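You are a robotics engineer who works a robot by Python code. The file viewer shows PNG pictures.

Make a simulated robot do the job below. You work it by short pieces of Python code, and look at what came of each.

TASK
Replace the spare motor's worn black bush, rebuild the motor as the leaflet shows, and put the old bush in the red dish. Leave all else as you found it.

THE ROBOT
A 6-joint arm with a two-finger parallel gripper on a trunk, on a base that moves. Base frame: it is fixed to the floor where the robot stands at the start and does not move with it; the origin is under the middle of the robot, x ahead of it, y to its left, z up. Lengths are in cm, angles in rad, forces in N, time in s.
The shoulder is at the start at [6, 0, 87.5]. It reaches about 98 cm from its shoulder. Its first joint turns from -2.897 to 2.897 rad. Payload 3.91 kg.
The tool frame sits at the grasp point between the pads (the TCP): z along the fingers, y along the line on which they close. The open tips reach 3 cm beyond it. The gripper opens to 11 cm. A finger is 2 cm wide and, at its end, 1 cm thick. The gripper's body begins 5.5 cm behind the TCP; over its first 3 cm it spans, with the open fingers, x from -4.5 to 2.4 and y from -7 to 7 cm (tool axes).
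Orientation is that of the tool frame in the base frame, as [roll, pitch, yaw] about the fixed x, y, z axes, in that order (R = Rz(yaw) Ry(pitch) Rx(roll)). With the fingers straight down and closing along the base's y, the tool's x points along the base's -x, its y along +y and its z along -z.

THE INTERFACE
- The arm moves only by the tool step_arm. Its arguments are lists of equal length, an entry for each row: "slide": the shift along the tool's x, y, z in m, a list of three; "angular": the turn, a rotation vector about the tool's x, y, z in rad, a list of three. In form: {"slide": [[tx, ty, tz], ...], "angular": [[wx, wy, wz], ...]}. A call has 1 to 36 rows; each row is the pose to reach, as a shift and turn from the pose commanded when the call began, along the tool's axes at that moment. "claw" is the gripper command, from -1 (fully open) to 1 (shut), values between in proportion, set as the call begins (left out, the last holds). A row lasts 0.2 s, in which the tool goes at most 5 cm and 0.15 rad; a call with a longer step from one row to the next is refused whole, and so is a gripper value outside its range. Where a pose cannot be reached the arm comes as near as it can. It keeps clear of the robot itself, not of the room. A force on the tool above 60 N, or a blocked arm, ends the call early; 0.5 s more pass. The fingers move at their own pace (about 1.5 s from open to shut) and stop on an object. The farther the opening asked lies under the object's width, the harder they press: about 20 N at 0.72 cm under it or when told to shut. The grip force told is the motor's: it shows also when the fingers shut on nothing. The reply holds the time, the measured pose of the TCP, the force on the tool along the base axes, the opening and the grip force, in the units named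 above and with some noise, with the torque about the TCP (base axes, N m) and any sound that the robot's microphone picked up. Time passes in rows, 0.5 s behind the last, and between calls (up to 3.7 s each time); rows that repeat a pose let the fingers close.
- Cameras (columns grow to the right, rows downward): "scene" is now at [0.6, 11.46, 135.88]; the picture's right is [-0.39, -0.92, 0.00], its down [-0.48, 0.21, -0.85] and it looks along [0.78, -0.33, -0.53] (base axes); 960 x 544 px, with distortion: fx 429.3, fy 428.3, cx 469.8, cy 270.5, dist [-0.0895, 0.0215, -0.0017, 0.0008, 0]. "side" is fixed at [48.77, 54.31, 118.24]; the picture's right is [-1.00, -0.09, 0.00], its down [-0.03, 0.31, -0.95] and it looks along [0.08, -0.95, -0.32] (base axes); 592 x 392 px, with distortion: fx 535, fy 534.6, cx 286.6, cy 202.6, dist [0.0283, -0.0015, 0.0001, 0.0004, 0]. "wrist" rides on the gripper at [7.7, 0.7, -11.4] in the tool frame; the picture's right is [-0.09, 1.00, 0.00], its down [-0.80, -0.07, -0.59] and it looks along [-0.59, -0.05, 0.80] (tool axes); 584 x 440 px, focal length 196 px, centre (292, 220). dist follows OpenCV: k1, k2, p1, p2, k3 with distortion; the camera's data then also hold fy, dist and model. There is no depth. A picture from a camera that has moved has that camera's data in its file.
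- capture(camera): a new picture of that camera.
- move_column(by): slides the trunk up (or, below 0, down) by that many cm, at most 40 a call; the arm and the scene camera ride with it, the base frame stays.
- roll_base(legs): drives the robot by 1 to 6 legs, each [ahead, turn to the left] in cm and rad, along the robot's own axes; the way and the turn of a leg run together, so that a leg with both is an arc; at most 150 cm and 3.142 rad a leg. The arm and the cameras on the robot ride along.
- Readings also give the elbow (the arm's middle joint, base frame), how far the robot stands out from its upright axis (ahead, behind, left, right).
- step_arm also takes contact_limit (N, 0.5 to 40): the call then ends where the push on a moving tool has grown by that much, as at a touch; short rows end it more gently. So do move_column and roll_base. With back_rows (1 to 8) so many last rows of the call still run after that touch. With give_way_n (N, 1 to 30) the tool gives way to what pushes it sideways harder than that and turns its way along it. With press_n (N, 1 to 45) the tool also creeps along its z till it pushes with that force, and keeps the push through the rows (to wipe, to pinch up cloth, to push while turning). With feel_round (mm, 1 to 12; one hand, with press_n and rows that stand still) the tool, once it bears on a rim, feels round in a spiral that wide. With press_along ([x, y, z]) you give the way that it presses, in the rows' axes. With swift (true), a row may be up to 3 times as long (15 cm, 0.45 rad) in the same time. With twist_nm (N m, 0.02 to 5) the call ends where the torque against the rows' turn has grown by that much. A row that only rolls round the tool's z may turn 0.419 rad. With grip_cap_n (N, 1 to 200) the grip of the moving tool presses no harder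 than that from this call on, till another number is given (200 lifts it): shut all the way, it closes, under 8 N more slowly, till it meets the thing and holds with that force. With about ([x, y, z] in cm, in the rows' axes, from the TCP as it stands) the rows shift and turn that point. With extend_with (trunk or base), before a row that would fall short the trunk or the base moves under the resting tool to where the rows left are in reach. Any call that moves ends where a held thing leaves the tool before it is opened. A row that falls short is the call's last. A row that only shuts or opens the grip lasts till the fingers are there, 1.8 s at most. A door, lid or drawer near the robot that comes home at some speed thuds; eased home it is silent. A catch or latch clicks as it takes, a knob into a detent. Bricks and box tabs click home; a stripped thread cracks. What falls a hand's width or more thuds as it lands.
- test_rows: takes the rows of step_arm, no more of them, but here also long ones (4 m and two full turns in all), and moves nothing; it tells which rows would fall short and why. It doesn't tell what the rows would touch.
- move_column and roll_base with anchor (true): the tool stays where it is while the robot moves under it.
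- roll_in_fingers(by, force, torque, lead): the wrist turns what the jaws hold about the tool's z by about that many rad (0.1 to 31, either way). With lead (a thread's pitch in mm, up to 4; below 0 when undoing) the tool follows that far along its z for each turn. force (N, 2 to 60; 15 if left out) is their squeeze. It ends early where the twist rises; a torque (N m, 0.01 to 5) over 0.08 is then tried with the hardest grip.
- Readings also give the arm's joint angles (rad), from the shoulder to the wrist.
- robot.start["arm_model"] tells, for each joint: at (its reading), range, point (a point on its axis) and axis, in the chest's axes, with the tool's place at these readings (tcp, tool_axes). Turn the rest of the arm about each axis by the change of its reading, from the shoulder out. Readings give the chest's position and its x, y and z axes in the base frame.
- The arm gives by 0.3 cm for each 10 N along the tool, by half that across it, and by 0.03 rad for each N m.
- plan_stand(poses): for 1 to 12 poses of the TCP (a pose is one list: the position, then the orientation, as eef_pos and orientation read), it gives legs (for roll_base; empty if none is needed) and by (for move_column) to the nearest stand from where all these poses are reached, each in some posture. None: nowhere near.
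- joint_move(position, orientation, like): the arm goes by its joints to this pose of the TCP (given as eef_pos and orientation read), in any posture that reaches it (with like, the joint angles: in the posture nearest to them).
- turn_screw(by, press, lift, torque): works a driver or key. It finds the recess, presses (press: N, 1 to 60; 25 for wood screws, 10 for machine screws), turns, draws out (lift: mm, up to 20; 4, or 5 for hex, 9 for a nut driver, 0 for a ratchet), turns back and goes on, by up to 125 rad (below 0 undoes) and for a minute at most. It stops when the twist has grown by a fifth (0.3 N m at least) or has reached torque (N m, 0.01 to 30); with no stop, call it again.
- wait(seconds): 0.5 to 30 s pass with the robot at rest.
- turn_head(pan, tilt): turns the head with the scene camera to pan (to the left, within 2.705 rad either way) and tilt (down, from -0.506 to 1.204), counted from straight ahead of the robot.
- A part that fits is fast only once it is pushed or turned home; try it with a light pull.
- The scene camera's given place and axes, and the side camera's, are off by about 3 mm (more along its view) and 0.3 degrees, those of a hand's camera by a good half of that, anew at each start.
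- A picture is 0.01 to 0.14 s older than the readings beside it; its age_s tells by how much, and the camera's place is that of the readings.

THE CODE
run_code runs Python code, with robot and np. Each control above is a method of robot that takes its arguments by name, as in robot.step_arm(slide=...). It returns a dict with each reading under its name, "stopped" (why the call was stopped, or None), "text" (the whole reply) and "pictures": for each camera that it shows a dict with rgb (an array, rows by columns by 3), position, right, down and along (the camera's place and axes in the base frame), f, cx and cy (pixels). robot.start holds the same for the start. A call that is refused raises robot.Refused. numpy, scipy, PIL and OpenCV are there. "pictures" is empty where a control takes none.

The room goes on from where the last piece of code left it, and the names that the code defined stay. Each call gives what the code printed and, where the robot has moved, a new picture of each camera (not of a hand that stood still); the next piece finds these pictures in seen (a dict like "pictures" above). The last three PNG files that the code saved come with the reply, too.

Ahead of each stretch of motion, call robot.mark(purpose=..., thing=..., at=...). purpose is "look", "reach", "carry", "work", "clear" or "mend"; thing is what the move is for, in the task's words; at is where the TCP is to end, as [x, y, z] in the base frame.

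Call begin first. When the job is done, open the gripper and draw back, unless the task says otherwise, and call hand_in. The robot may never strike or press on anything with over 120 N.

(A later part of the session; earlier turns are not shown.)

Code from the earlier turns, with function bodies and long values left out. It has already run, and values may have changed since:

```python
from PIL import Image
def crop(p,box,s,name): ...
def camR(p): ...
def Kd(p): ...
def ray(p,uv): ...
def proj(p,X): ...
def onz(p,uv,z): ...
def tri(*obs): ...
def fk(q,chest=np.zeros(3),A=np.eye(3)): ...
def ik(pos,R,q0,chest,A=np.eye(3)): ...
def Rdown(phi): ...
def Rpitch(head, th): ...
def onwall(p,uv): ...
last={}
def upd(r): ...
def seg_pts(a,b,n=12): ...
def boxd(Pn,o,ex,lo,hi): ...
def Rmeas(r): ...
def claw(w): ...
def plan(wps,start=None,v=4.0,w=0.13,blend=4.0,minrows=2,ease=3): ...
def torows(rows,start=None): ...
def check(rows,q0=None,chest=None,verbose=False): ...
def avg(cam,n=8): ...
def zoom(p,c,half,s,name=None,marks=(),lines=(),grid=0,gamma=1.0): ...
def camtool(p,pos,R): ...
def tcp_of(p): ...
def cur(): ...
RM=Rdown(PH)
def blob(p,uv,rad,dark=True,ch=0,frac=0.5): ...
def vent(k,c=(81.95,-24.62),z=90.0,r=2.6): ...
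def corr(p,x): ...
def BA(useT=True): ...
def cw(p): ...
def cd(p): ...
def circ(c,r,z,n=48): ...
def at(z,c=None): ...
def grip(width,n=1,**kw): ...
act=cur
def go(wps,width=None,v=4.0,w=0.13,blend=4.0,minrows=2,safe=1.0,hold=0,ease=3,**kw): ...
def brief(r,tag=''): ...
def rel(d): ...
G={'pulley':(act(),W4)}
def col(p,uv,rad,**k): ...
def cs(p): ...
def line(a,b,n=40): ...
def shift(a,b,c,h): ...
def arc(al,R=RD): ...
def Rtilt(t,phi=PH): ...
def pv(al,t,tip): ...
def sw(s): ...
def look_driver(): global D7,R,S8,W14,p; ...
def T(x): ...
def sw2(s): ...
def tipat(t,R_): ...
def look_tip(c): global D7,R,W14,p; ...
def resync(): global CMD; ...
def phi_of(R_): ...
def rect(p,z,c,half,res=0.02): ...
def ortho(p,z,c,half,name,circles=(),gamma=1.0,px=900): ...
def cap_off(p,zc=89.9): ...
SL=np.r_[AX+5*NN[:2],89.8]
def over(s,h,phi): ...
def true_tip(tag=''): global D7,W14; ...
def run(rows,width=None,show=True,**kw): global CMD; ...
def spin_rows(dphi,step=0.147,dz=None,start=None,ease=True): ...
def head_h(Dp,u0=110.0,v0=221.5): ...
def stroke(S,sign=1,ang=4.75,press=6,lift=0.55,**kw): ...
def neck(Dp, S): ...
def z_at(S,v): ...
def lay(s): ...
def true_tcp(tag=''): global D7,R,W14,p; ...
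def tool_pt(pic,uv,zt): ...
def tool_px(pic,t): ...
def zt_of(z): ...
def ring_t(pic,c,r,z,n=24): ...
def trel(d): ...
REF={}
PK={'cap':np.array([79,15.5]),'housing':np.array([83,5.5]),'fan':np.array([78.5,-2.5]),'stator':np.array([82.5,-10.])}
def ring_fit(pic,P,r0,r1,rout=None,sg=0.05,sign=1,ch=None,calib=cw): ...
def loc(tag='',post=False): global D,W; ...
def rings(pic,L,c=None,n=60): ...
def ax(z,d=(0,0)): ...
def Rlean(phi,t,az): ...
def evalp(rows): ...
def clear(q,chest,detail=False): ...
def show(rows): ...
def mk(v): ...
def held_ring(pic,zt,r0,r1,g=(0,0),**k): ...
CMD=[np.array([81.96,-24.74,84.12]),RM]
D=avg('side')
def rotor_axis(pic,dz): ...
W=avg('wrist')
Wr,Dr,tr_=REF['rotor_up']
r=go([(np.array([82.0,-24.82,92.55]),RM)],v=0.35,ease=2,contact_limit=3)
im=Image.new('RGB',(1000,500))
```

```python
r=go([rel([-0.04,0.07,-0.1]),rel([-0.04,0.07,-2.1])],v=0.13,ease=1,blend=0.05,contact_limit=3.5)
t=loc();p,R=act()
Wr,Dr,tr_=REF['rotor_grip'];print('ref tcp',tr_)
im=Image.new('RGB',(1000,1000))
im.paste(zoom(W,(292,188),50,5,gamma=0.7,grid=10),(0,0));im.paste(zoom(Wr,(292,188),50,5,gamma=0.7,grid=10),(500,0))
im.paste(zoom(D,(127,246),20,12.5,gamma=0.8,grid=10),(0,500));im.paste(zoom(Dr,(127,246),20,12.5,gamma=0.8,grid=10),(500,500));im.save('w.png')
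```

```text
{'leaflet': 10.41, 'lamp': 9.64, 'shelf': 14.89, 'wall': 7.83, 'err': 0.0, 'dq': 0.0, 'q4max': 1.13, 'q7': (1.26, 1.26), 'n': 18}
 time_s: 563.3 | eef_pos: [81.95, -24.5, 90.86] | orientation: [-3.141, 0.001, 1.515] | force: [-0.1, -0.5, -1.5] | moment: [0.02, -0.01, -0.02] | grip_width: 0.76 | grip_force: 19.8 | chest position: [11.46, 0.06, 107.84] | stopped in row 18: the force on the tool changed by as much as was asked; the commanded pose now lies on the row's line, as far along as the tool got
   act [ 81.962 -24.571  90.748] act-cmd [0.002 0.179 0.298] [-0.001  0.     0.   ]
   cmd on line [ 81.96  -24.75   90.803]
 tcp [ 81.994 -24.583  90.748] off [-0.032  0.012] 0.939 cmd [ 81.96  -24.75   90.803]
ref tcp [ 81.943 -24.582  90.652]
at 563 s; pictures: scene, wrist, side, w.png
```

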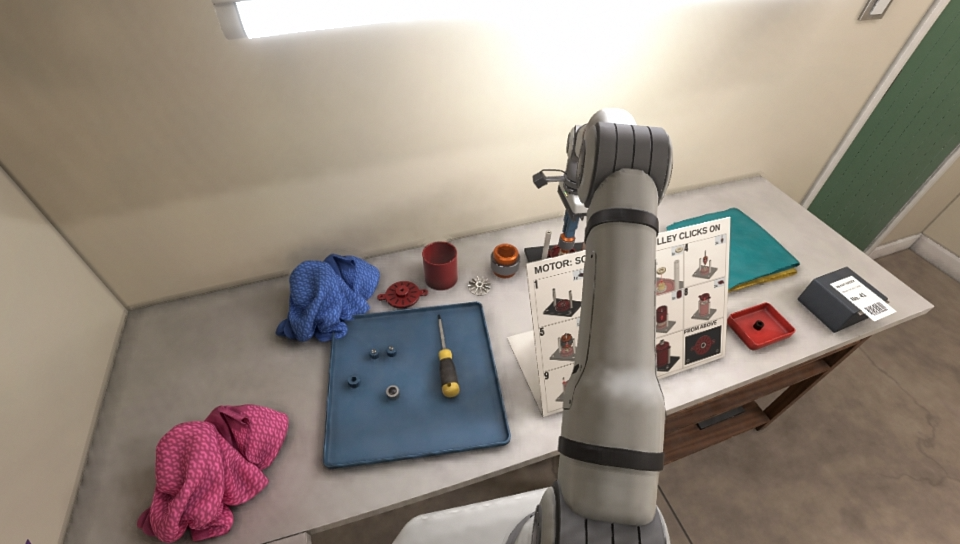

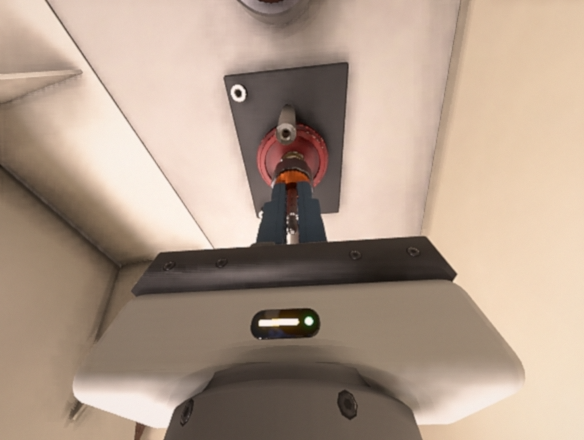

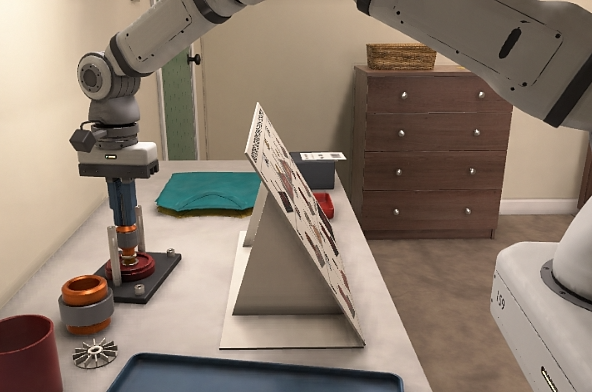

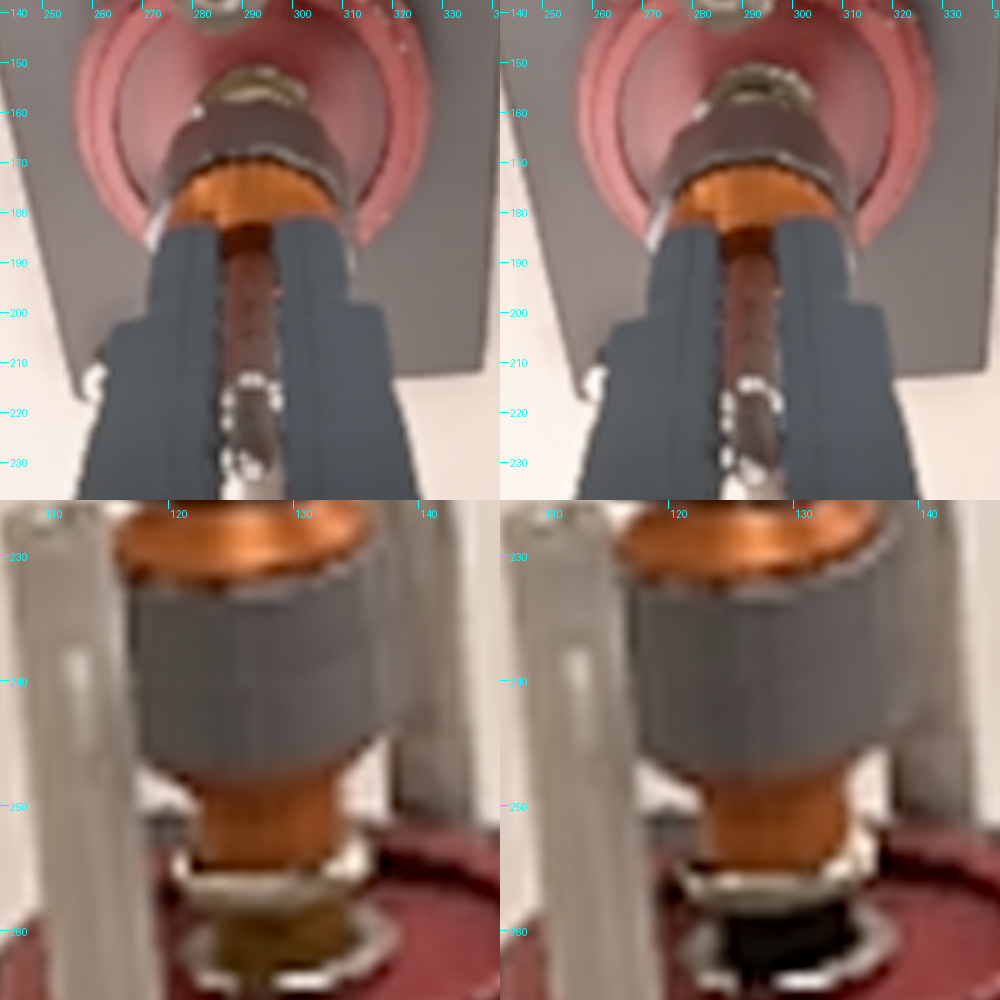

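```python
robot.mark(purpose='clear',thing='rotor',at=[82.0,-24.6,93.5])
grip(2.2)
robot.mark(purpose='reach',thing='stator',at=[82.5,-9.75,86.0])
r=go([rel([0,0,3.2]),(at(93.8,PK['stator']+[-0.1,-2.5]),RM),(at(91.0,PK['stator']),RM),(at(88.3,PK['stator']),RM)],v=3,blend=1.5,width=7.2)
W=avg('wrist');D=avg('side');p,R=act()
zt=zt_of(84.5)
def stator_fit(pic,ztop):
    p_,R_=tcp_of(pic);return held_ring(pic,p_[2]-ztop,2.15,2.9,rout=3.3,ch=[1,0,-1])
hs,s=stator_fit(W,84.45);print(hs,s,'ref',stator_fit(REF['stator_hover'][0],87.0),REF['stator_hover'][2])
zoom(W,(292,180),50,9,'w.png',grid=10,lines=[ring_t(W,hs,2.15,zt,40),ring_t(W,hs,2.9,zt+0.2,40)])
im=Image.new('RGB',(1000,700))
im.paste(zoom(D,(126,228),(25,35),10,gamma=0.8,grid=10),(0,0));im.paste(zoom(REF['rotor_hover'][1],(126,228),(25,35),10,gamma=0.8,grid=10),(500,0));im.save('d.png')
```

```text
time_s: 563.9 | eef_pos: [81.9, -24.57, 90.66] | orientation: [-3.141, 0.001, 1.515] | force: [-0.1, 0.2, -0.8] | mean force: [-0.33, 0.11, -0.2] | moment: [-0.01, 0.02, -0.01] | grip_width: 2.18 | grip_force: 0.1 | chest position: [11.46, 0.07, 107.84]
   at [ 81.718 -24.667  90.721]
{'leaflet': 11.07, 'lamp': 6.9, 'shelf': 11.94, 'wall': 5.68, 'err': 0.0, 'dq': 0.04, 'q4max': 1.3, 'q7': (1.26, 1.47), 'n': 10}
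 time_s: 566.4 | eef_pos: [82.44, -9.72, 88.29] | orientation: [-3.139, 0.001, 1.515] | force: [-0.1, 0.3, -0.7] | moment: [0.01, -0.03, -0.02] | grip_width: 7.27 | grip_force: 0.0 | chest position: [11.45, 0.07, 107.84]
   act [82.387 -9.729 88.236] act-cmd [-0.113  0.271 -0.064] [-0.002  0.003  0.   ]
[0.15 0.17] 0.568 ref (array([0.005, 0.017]), np.float64(0.463)) [ 82.025 -24.586  92.167]
w.png origin 242 130 scale 9
at 566 s; pictures: scene, wrist, side, w.png, d.png
```

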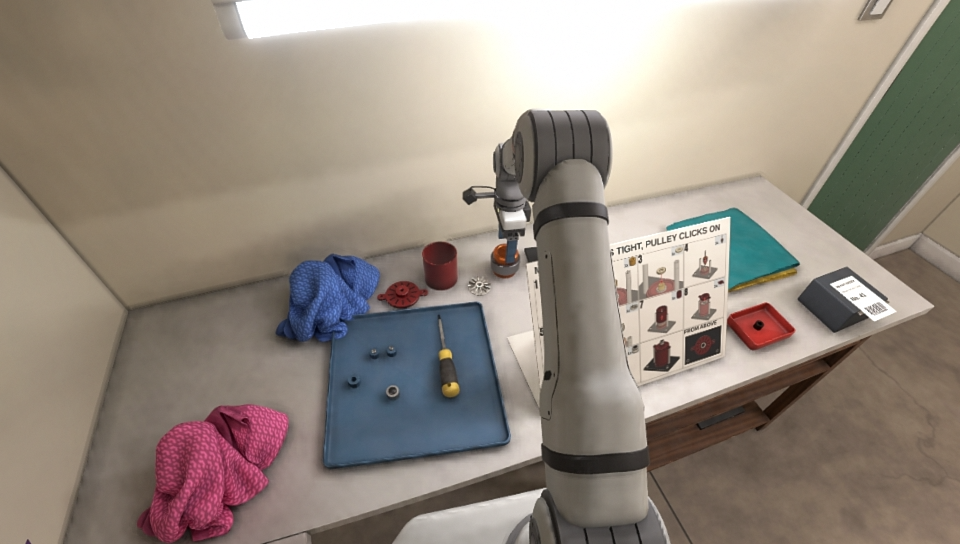

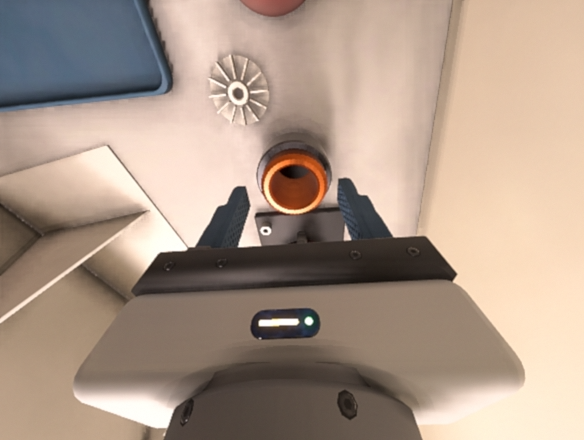

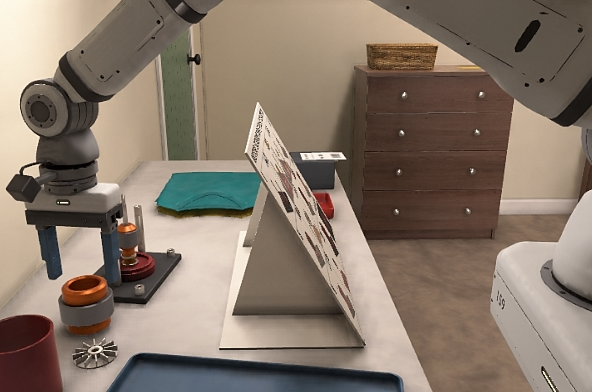

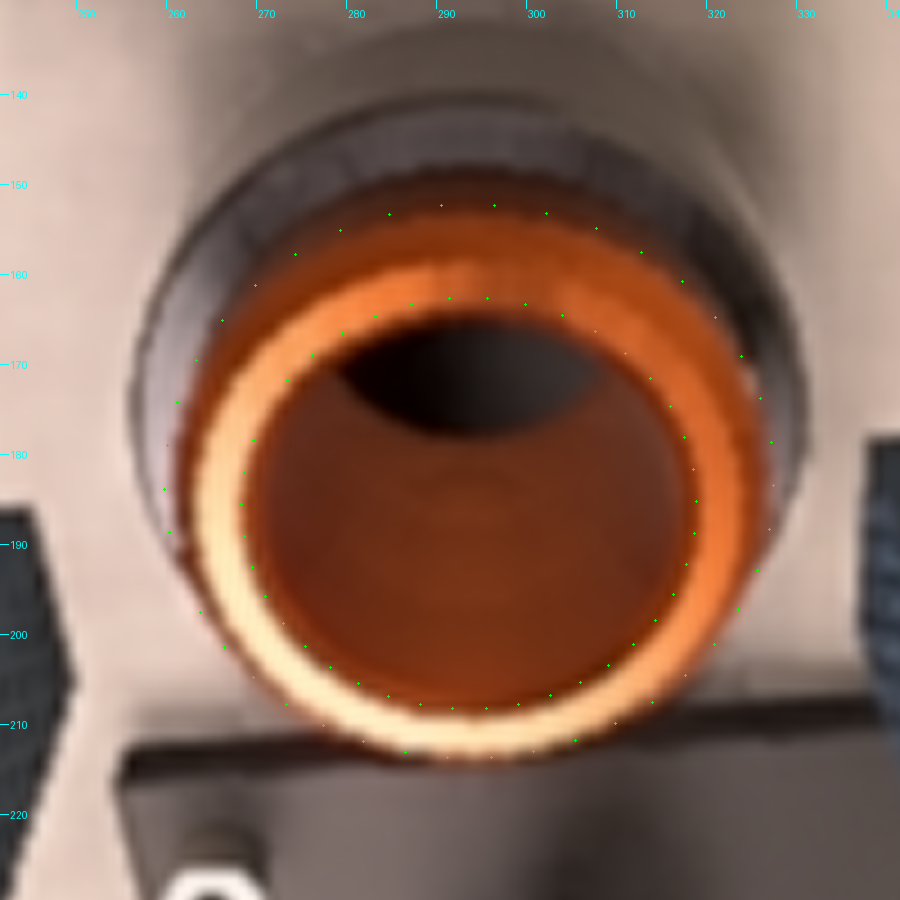

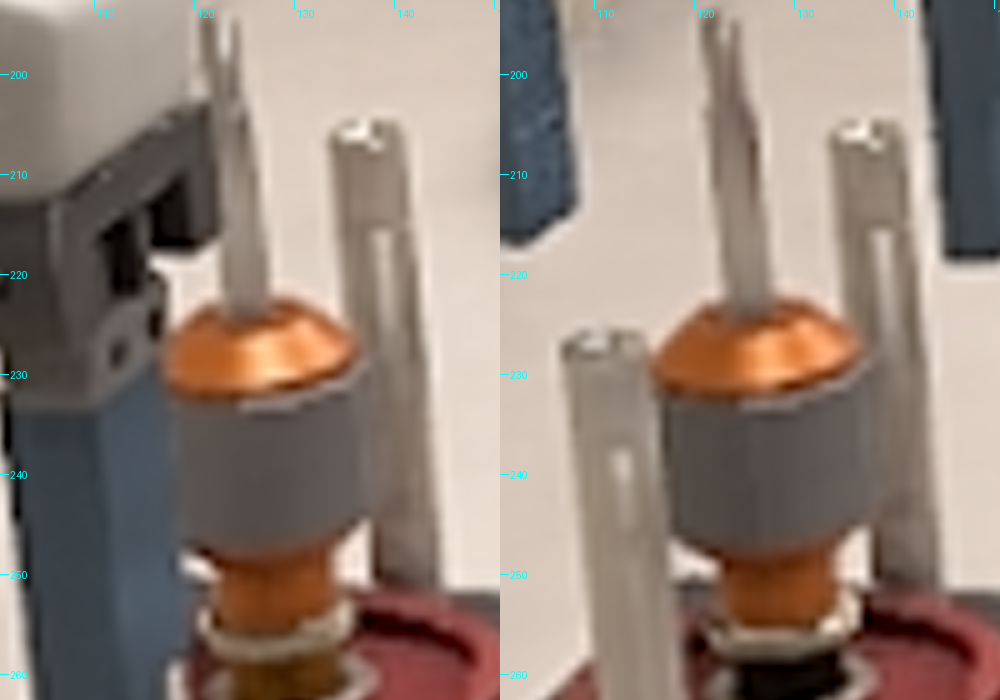

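```python
r=go([trel([0.1,0.1,2.28])],v=0.7,ease=2,width=6.8,contact_limit=3)
r=grip(0)
W=avg('wrist');G['stator2']=(act(),W,list(CMD))
def infit(pic,zt): return held_ring(pic,zt,2.15,2.9,rout=3.3,ch=[1,0,-1])
print(infit(W,1.55),'ref',infit(REF['stator_up7'][0],1.55))
robot.mark(purpose='carry',thing='stator',at=[82.0,-24.6,88.55])
r=go([rel([0,0,10]),(at(102.5,PK['stator']+[0,-2.5]),RM),ax(102.6,(0.05,0.5)),ax(99.5),ax(96.0)],v=3,blend=1.5)
t=loc();p,R=act()
print(infit(W,1.55))
Wr,Dr,tr_=REF['stator_up7'];print('ref tcp',tr_)
im=Image.new('RGB',(1000,1000))
im.paste(zoom(W,(292,180),55.5,4.5,gamma=0.7,grid=10),(0,0));im.paste(zoom(Wr,(292,180),55.5,4.5,gamma=0.7,grid=10),(500,0))
im.paste(zoom(D,(125,220),31.25,8,gamma=0.8,grid=10),(0,500));im.paste(zoom(Dr,(125,220),31.25,8,gamma=0.8,grid=10),(500,500));im.save('w.png')
```

```text
{'leaflet': 9.81, 'lamp': 7.65, 'shelf': 13.15, 'wall': 5.57, 'err': 0.0, 'dq': 0.01, 'q4max': 1.3, 'q7': (1.47, 1.47), 'n': 5}
 time_s: 568.0 | eef_pos: [82.64, -9.58, 86.01] | orientation: [-3.139, 0.001, 1.515] | force: [0.2, 0.1, 0.1] | moment: [-0.01, -0.02, 0.01] | grip_width: 6.77 | grip_force: 0.1 | chest position: [11.45, 0.07, 107.84]
   act [82.539 -9.664 86.186] act-cmd [-0.066  0.242  0.166] [-0.     0.005  0.002]
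 time_s: 569.7 | eef_pos: [82.62, -9.81, 85.99] | orientation: [-3.136, 0.0, 1.517] | force: [-1.6, 0.2, -0.6] | mean force: [-0.74, -0.03, 0.1] | moment: [-0.01, 0.0, -0.01] | grip_width: 5.84 | grip_force: 19.9 | chest position: [11.49, 0.06, 107.84]
   at [82.44  -9.79  86.003]
(array([0.13 , 0.036]), np.float64(0.439)) ref (array([0.212, 0.026]), np.float64(0.54))
{'leaflet': 10.24, 'lamp': 5.75, 'shelf': 10.77, 'wall': 5.57, 'err': 0.0, 'dq': 0.05, 'q4max': 1.3, 'q7': (1.26, 1.47), 'n': 15}
 time_s: 573.1 | eef_pos: [81.95, -24.67, 96.01] | orientation: [-3.136, 0.0, 1.517] | force: [0.1, 0.2, -6.0] | moment: [0.02, 0.03, -0.01] | grip_width: 5.84 | grip_force: 19.8 | chest position: [11.51, 0.05, 107.84]
   act [ 81.859 -24.774  95.913] act-cmd [-0.097  0.072 -0.087] [0.001 0.006 0.001]
 tcp [ 82.042 -24.799  95.913] off [-0.182  0.026] 0.96 cmd [ 81.956 -24.846  96.   ]
(array([0.227, 0.021]), np.float64(0.522))
ref tcp [ 82.003 -24.543  95.743]
at 573 s; pictures: scene, wrist, side, w.png
```

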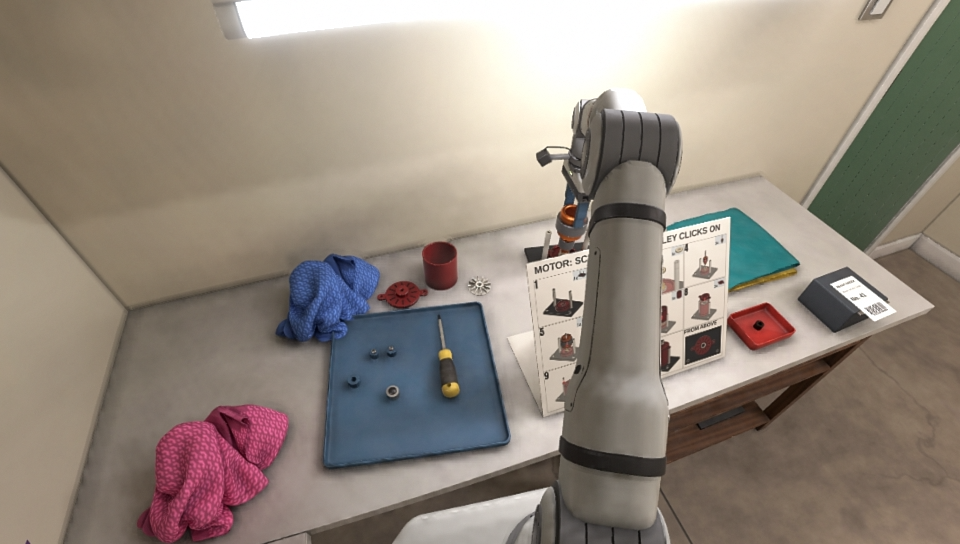

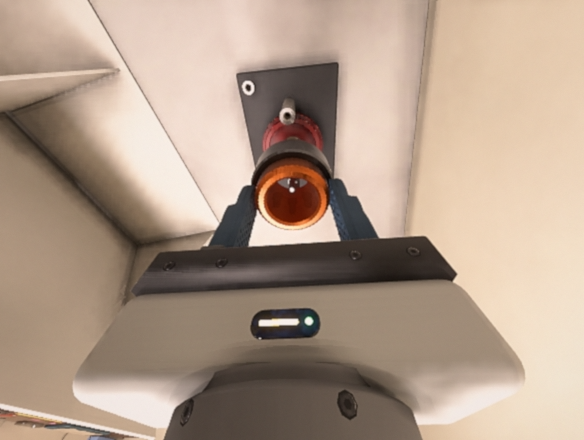

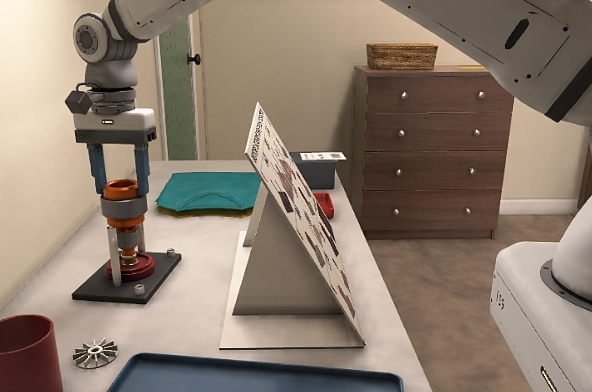

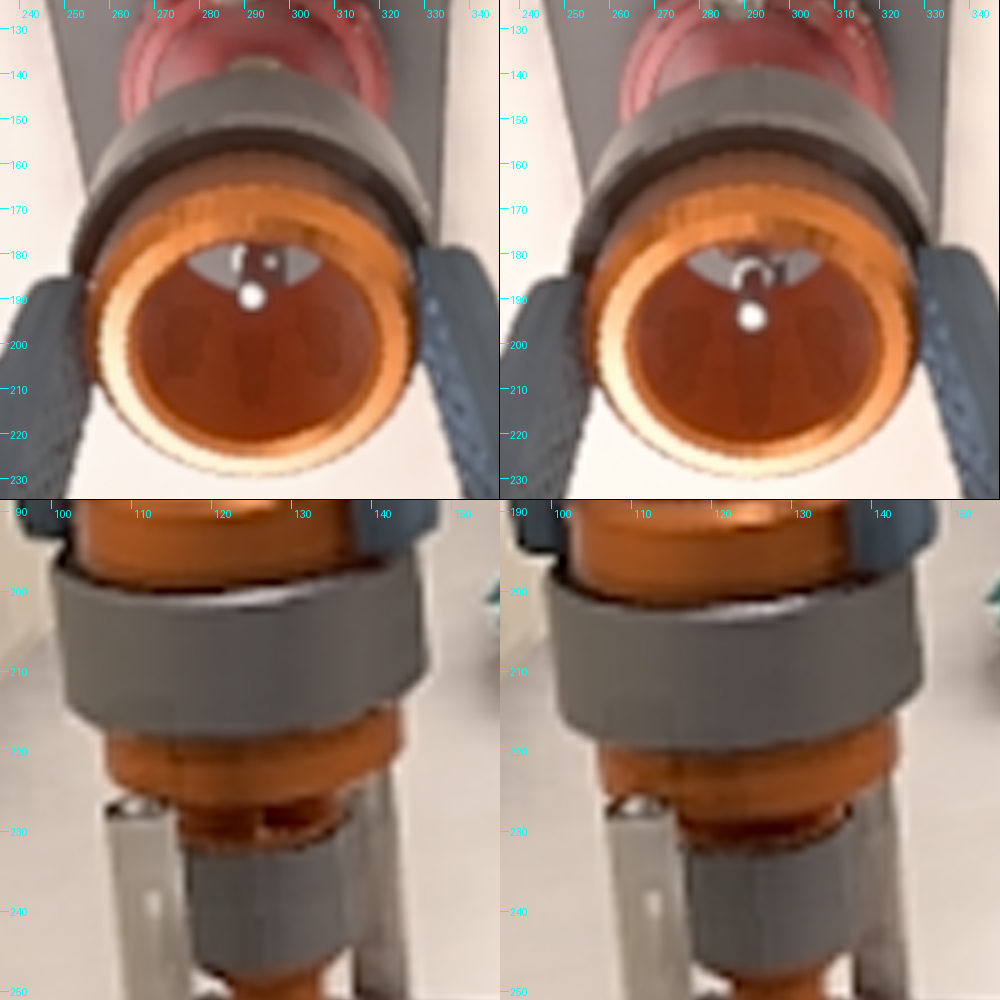

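```python
r=go([(np.array([81.95,-24.77,95.5]),RM),(np.array([81.95,-24.77,89.6]),RM)],v=0.45,ease=2,blend=0.2,contact_limit=4)
t=loc();p,R=act()
print('postL',ring_fit(W,np.r_[SL[:2],89.0],0,0.22,0.4,sign=-1))
Wr,Dr,tr_=REF['stator_grip'];print('ref tcp',tr_)
im=Image.new('RGB',(1000,1000))
im.paste(zoom(W,(292,180),55.5,4.5,gamma=0.7,grid=10),(0,0));im.paste(zoom(Wr,(292,180),55.5,4.5,gamma=0.7,grid=10),(500,0))
im.paste(zoom(D,(127,250),31.25,8,gamma=0.8,grid=10),(0,500));im.paste(zoom(Dr,(127,250),31.25,8,gamma=0.8,grid=10),(500,500));im.save('w.png')
```

```text
{'leaflet': 9.9, 'lamp': 9.03, 'shelf': 14.03, 'wall': 7.85, 'err': 0.0, 'dq': 0.01, 'q4max': 1.13, 'q7': (1.26, 1.26), 'n': 16}
 time_s: 576.7 | eef_pos: [82.05, -24.49, 89.6] | orientation: [-3.136, 0.0, 1.517] | force: [-0.2, -0.7, -5.9] | moment: [-0.03, -0.01, 0.0] | grip_width: 5.84 | grip_force: 19.9 | chest position: [11.5, 0.05, 107.84]
   act [ 81.935 -24.488  89.729] act-cmd [-0.015  0.282  0.129] [-0.001  0.004  0.002]
 tcp [ 81.969 -24.391  89.729] off [-0.034 -0.098] 0.941 cmd [ 81.95 -24.77  89.6 ]
postL (array([-0.001, -0.089]), np.float64(0.906))
ref tcp [ 82.031 -24.642  88.57 ]
at 577 s; pictures: scene, wrist, side, w.png
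```

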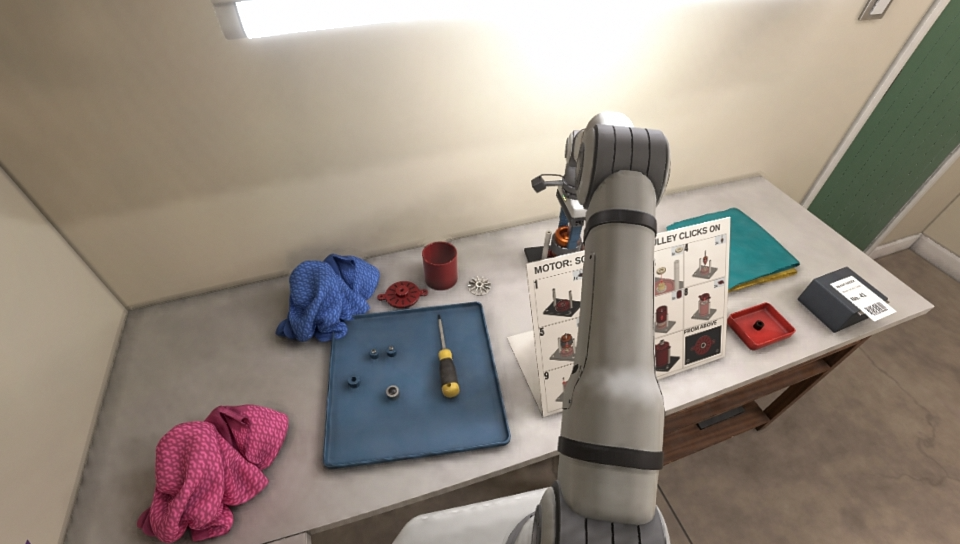

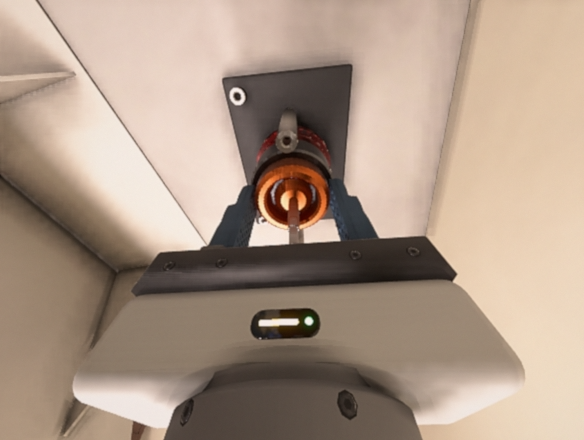

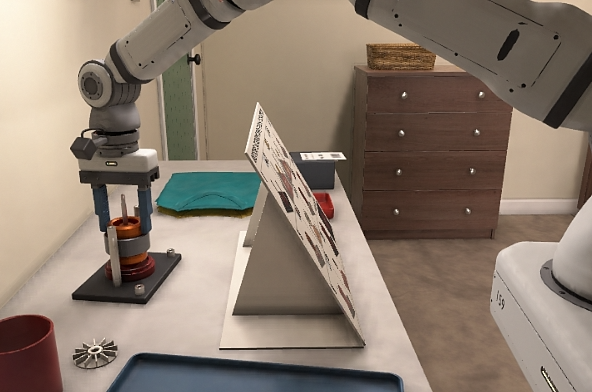

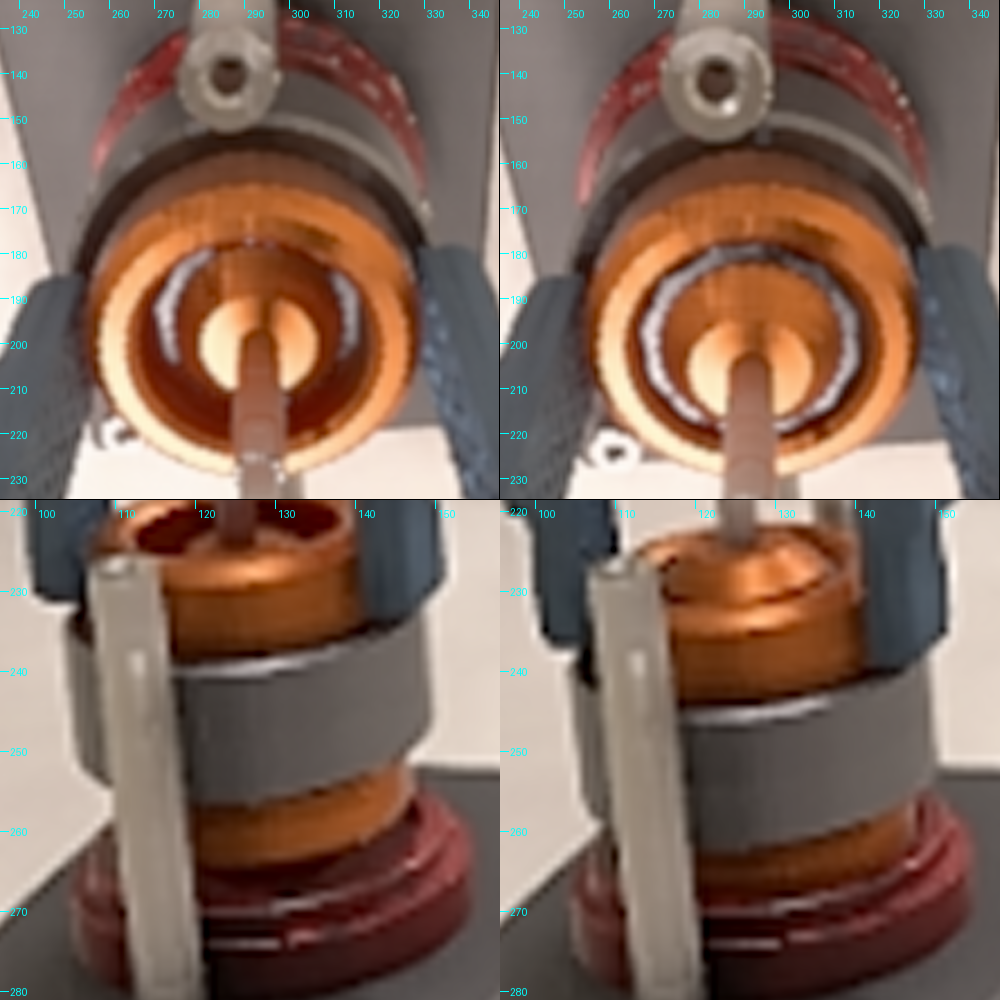

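```python
r=go([(np.array([82.0,-24.85,89.45]),RM),(np.array([82.0,-24.85,88.2]),RM)],v=0.14,ease=1,blend=0.05,contact_limit=8)
t=loc();p,R=act()
im=Image.new('RGB',(1000,1000))
im.paste(zoom(W,(292,180),55.5,4.5,gamma=0.7,grid=10),(0,0));im.paste(zoom(Wr,(292,180),55.5,4.5,gamma=0.7,grid=10),(500,0))
im.paste(zoom(D,(127,250),31.25,8,gamma=0.8,grid=10),(0,500));im.paste(zoom(Dr,(127,250),31.25,8,gamma=0.8,grid=10),(500,500));im.save('w.png')
```

```text
{'leaflet': 9.02, 'lamp': 10.36, 'shelf': 15.81, 'wall': 7.81, 'err': 0.0, 'dq': 0.0, 'q4max': 1.13, 'q7': (1.26, 1.26), 'n': 11}
 time_s: 579.7 | eef_pos: [82.01, -24.49, 88.53] | orientation: [-3.136, 0.0, 1.517] | force: [-0.3, 0.1, -3.6] | moment: [0.0, 0.01, 0.04] | grip_width: 5.84 | grip_force: 20.0 | chest position: [11.48, 0.06, 107.84] | stopped in row 11: the force on the tool changed by as much as was asked; the commanded pose now lies on the row's line, as far along as the tool got
   act [ 81.927 -24.678  88.687] act-cmd [-0.073  0.172  0.487] [0.001 0.006 0.002]
   cmd on line [ 82.    -24.85   88.609]
 tcp [ 82.07  -24.662  88.687] off [-0.144 -0.017] 0.918 cmd [ 82.    -24.85   88.609]
at 580 s; pictures: scene, wrist, side, w.png
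```

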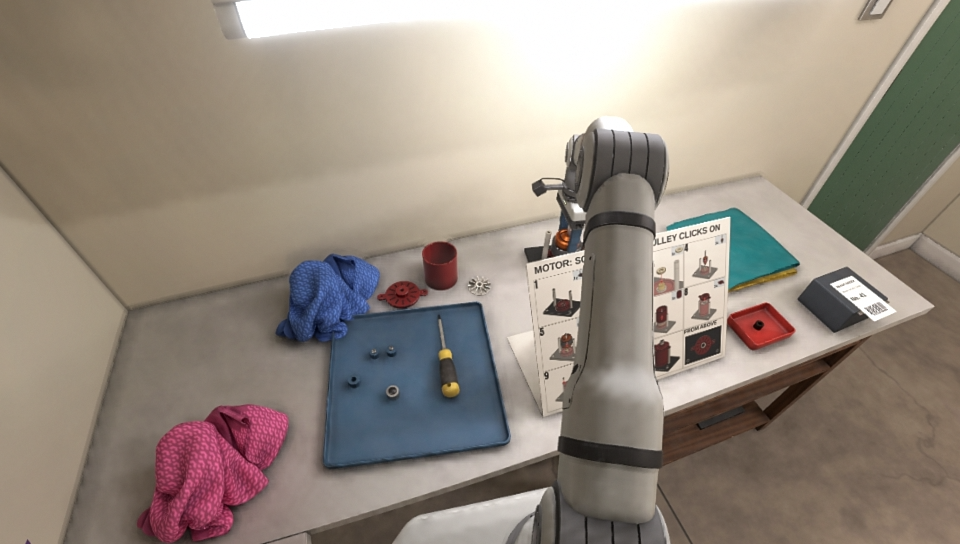

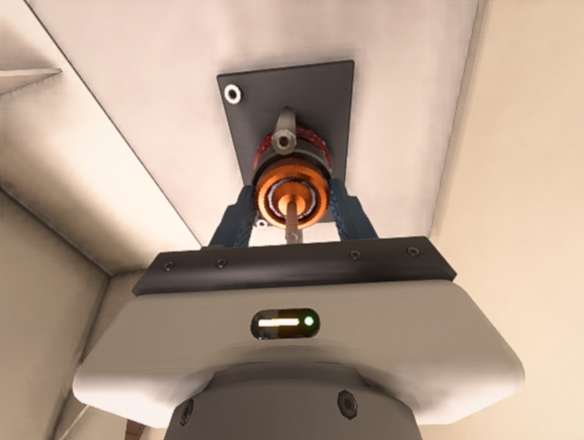

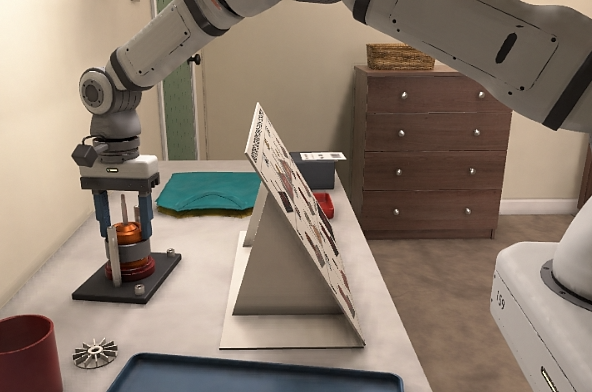

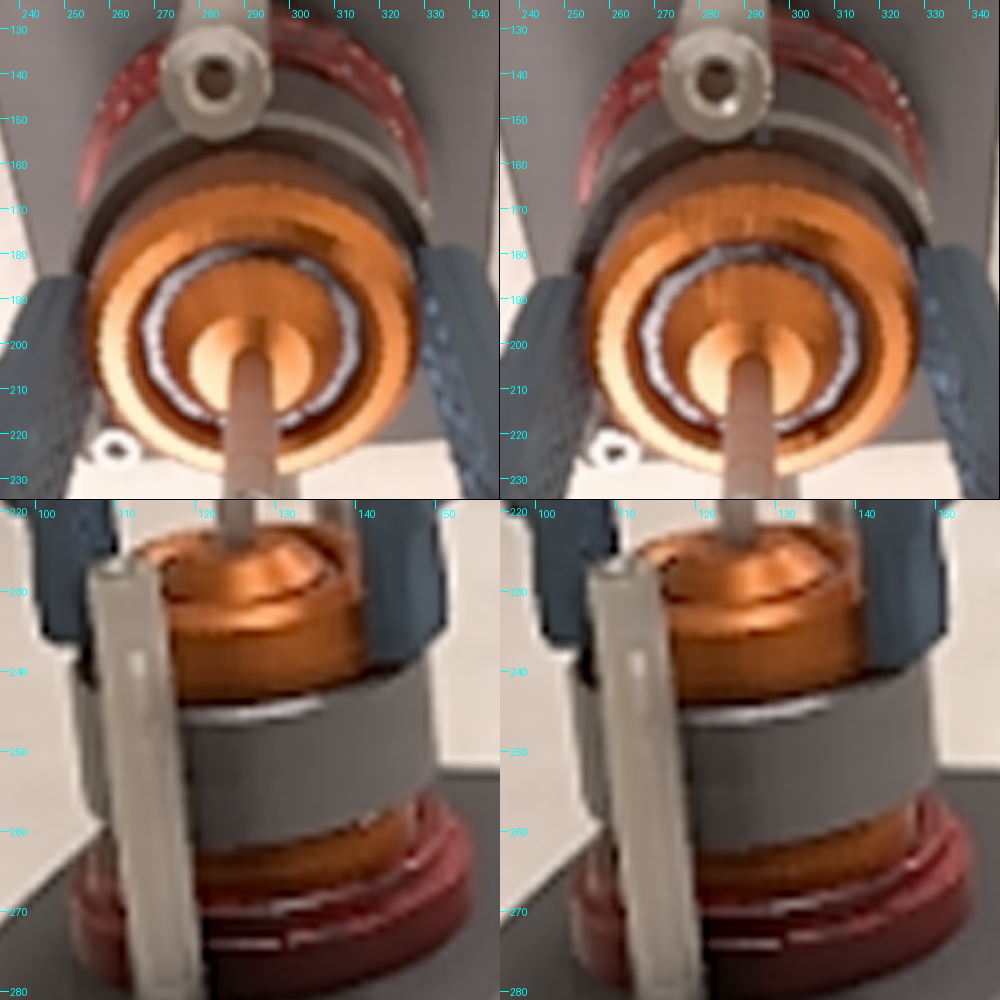

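```python
robot.mark(purpose='clear',thing='stator',at=[82.0,-24.6,93.5])
grip(6.9)
robot.mark(purpose='reach',thing='fan',at=[78.5,-2.3,81.05])
r=go([rel([0,0,5.2]),(np.array([81.5,-15,94.]),RM),(at(88,PK['fan']),RM),(at(83.2,PK['fan']),RM)],v=3.5,blend=2.5,width=6.6)
W=avg('wrist');D=avg('side');p,R=act()
zt=zt_of(79.1);hf,s=held_ring(W,zt,0.45,0.9,rout=1.15);print(zt,hf,s)
zoom(W,(292,185),45,10,'w.png',grid=10,lines=[ring_t(W,hf,0.45,zt,20),ring_t(W,hf,0.9,zt,30),ring_t(W,hf,2.7,zt+0.95,50)])
im=Image.new('RGB',(1000,900))
im.paste(zoom(D,(127,237),(31,56),8,gamma=0.8,grid=10),(0,0));im.paste(zoom(REF['stator_hover'][1],(127,237),(31,56),8,gamma=0.8,grid=10),(500,0));im.save('d.png')
```

```text
time_s: 580.2 | eef_pos: [81.95, -24.6, 88.56] | orientation: [3.138, 0.0, 1.517] | force: [0.0, -0.5, -0.4] | mean force: [-0.39, -0.28, -1.65] | moment: [0.02, -0.01, -0.02] | grip_width: 6.85 | grip_force: 0.1 | chest position: [11.47, 0.06, 107.85]
   at [ 81.858 -24.613  88.645]
{'leaflet': 8.23, 'lamp': 5.95, 'shelf': 10.84, 'wall': 7.34, 'err': 0.0, 'dq': 0.06, 'q4max': 1.52, 'q7': (1.26, 1.58), 'n': 13}
 time_s: 583.2 | eef_pos: [78.64, -2.31, 83.2] | orientation: [3.14, 0.0, 1.517] | force: [-0.4, -0.9, 0.2] | moment: [0.03, -0.01, 0.03] | grip_width: 6.56 | grip_force: 0.0 | chest position: [11.46, 0.07, 107.84]
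   act [78.536 -2.258 83.036] act-cmd [ 0.036  0.242 -0.164] [-0.002 -0.002  0.001]
4.018055629960003 [-0.104 -0.143] 0.83
w.png origin 247 140 scale 10
at 583 s; pictures: scene, wrist, side, w.png, d.png
```

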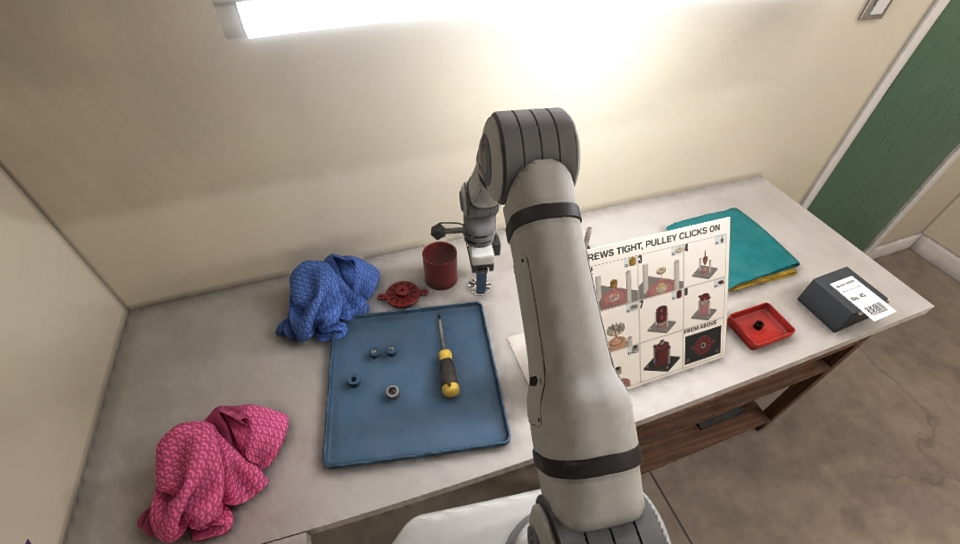

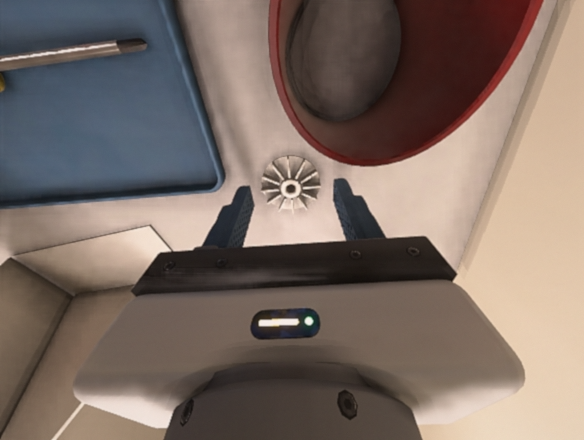

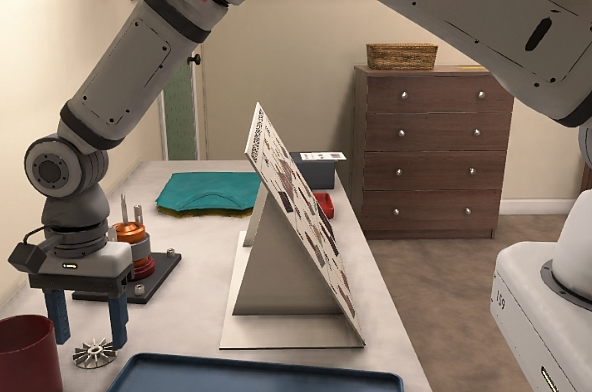

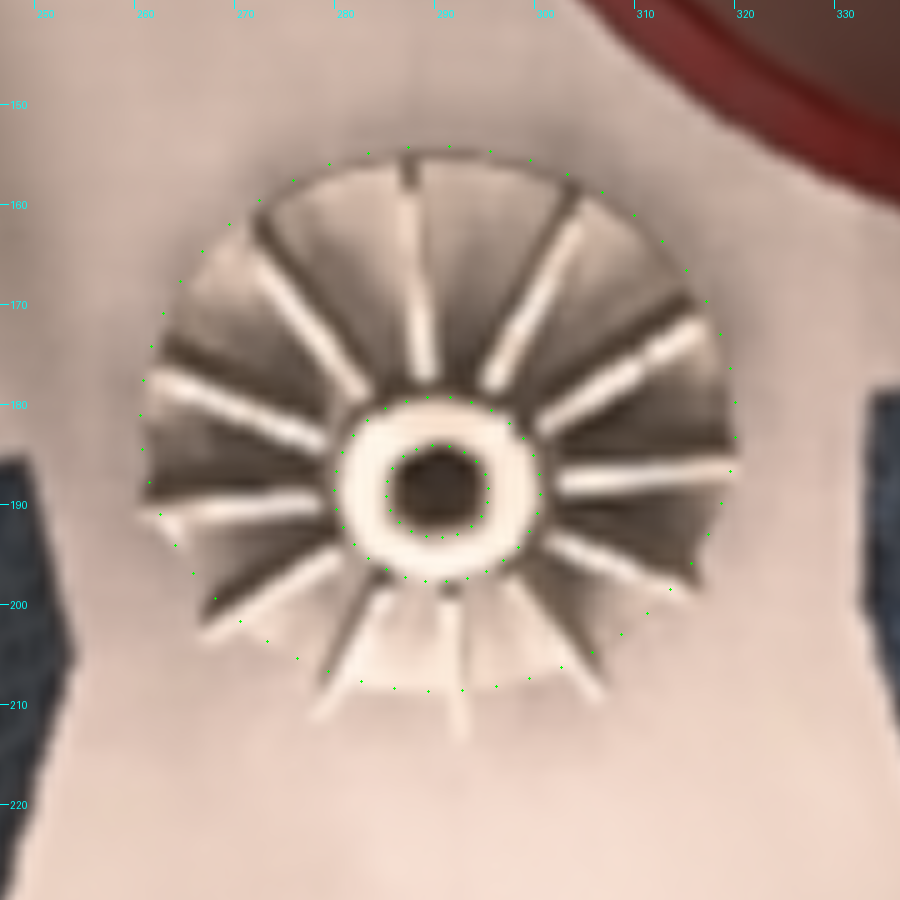

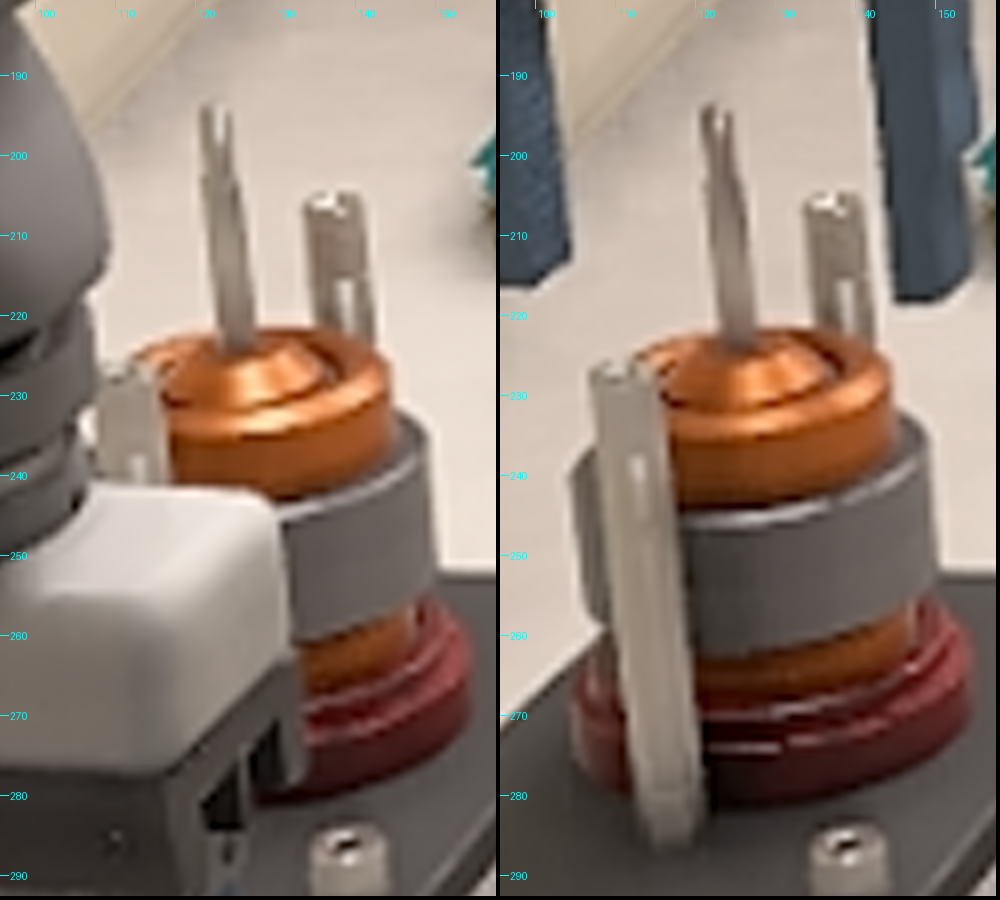

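```python
r=go([trel([-0.08,-0.1,2.02])],v=0.5,ease=2,width=6.2,contact_limit=2.5)
r=grip(0,grip_cap_n=10)
zf=(act()[0][2]+last['eef_pos'][2])/2-79.1
robot.mark(purpose='carry',thing='fan',at=[82.0,-24.6,90.5])
r=go([rel([0,0,7]),(np.array([80.5,-14,97.5]),RM),ax(98.0,(0.04,1.0)),ax(96.7,(0.04,0.03))],v=3.5,blend=2.5)
t=loc();p,R=act()
hf,s=held_ring(W,zf,0.45,0.9,rout=1.15);print('fan hub in tool',zf,hf,s)
print('postL',ring_fit(W,np.r_[SL[:2],89.0],0,0.22,0.4,sign=-1))
zs=zt_of(92.7)
zoom(W,(292,195),22,20,'w.png',grid=5,lines=[ring_t(W,hf,0.45,zf,20),ring_t(W,hf,0.9,zf,30),ring_t(W,hf,0.27,zs,16)])
zoom(D,(121,190),25,18,'d.png',grid=10)
```

```text
{'leaflet': 7.18, 'lamp': 6.9, 'shelf': 12.42, 'wall': 8.84, 'err': 0.0, 'dq': 0.01, 'q4max': 1.51, 'q7': (1.58, 1.58), 'n': 6}
 time_s: 584.7 | eef_pos: [78.3, -2.26, 81.19] | orientation: [3.14, 0.0, 1.517] | force: [-0.6, 0.5, -0.3] | moment: [-0.01, 0.0, 0.04] | grip_width: 6.14 | grip_force: 0.1 | chest position: [11.46, 0.07, 107.84]
   act [78.274 -2.354 81.237] act-cmd [-0.122  0.221  0.057] [-0.004 -0.001  0.002]
 time_s: 585.7 | eef_pos: [78.22, -2.36, 81.11] | orientation: [3.14, 0.0, 1.517] | force: [0.3, -1.0, 0.2] | mean force: [-0.11, -0.06, 0.02] | moment: [0.03, 0.01, 0.0] | grip_width: 5.33 | grip_force: 8.9 | chest position: [11.46, 0.07, 107.84]
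   at [78.218 -2.335 81.208]
{'leaflet': 7.62, 'lamp': 5.96, 'shelf': 10.58, 'wall': 7.75, 'err': 0.0, 'dq': 0.08, 'q4max': 1.52, 'q7': (1.26, 1.58), 'n': 12}
 time_s: 588.6 | eef_pos: [82.04, -24.58, 96.65] | orientation: [3.14, 0.0, 1.517] | force: [0.3, 0.4, 0.2] | moment: [0.01, -0.01, -0.01] | grip_width: 5.33 | grip_force: 9.1 | chest position: [11.46, 0.06, 107.84]
   act [ 81.951 -24.423  96.644] act-cmd [-0.045  0.393 -0.056] [-0.002 -0.001  0.001]
 tcp [ 82.157 -24.577  96.644] off [-0.205  0.154] 0.966 cmd [ 81.996 -24.816  96.7  ]
fan hub in tool 2.0590156408154314 [-0.062  0.013] 0.812
postL (array([-0.156,  0.119]), np.float64(0.923))
w.png origin 270 173 scale 20
d.png origin 96 165 scale 18
at 589 s; pictures: scene, wrist, side, w.png, d.png
```

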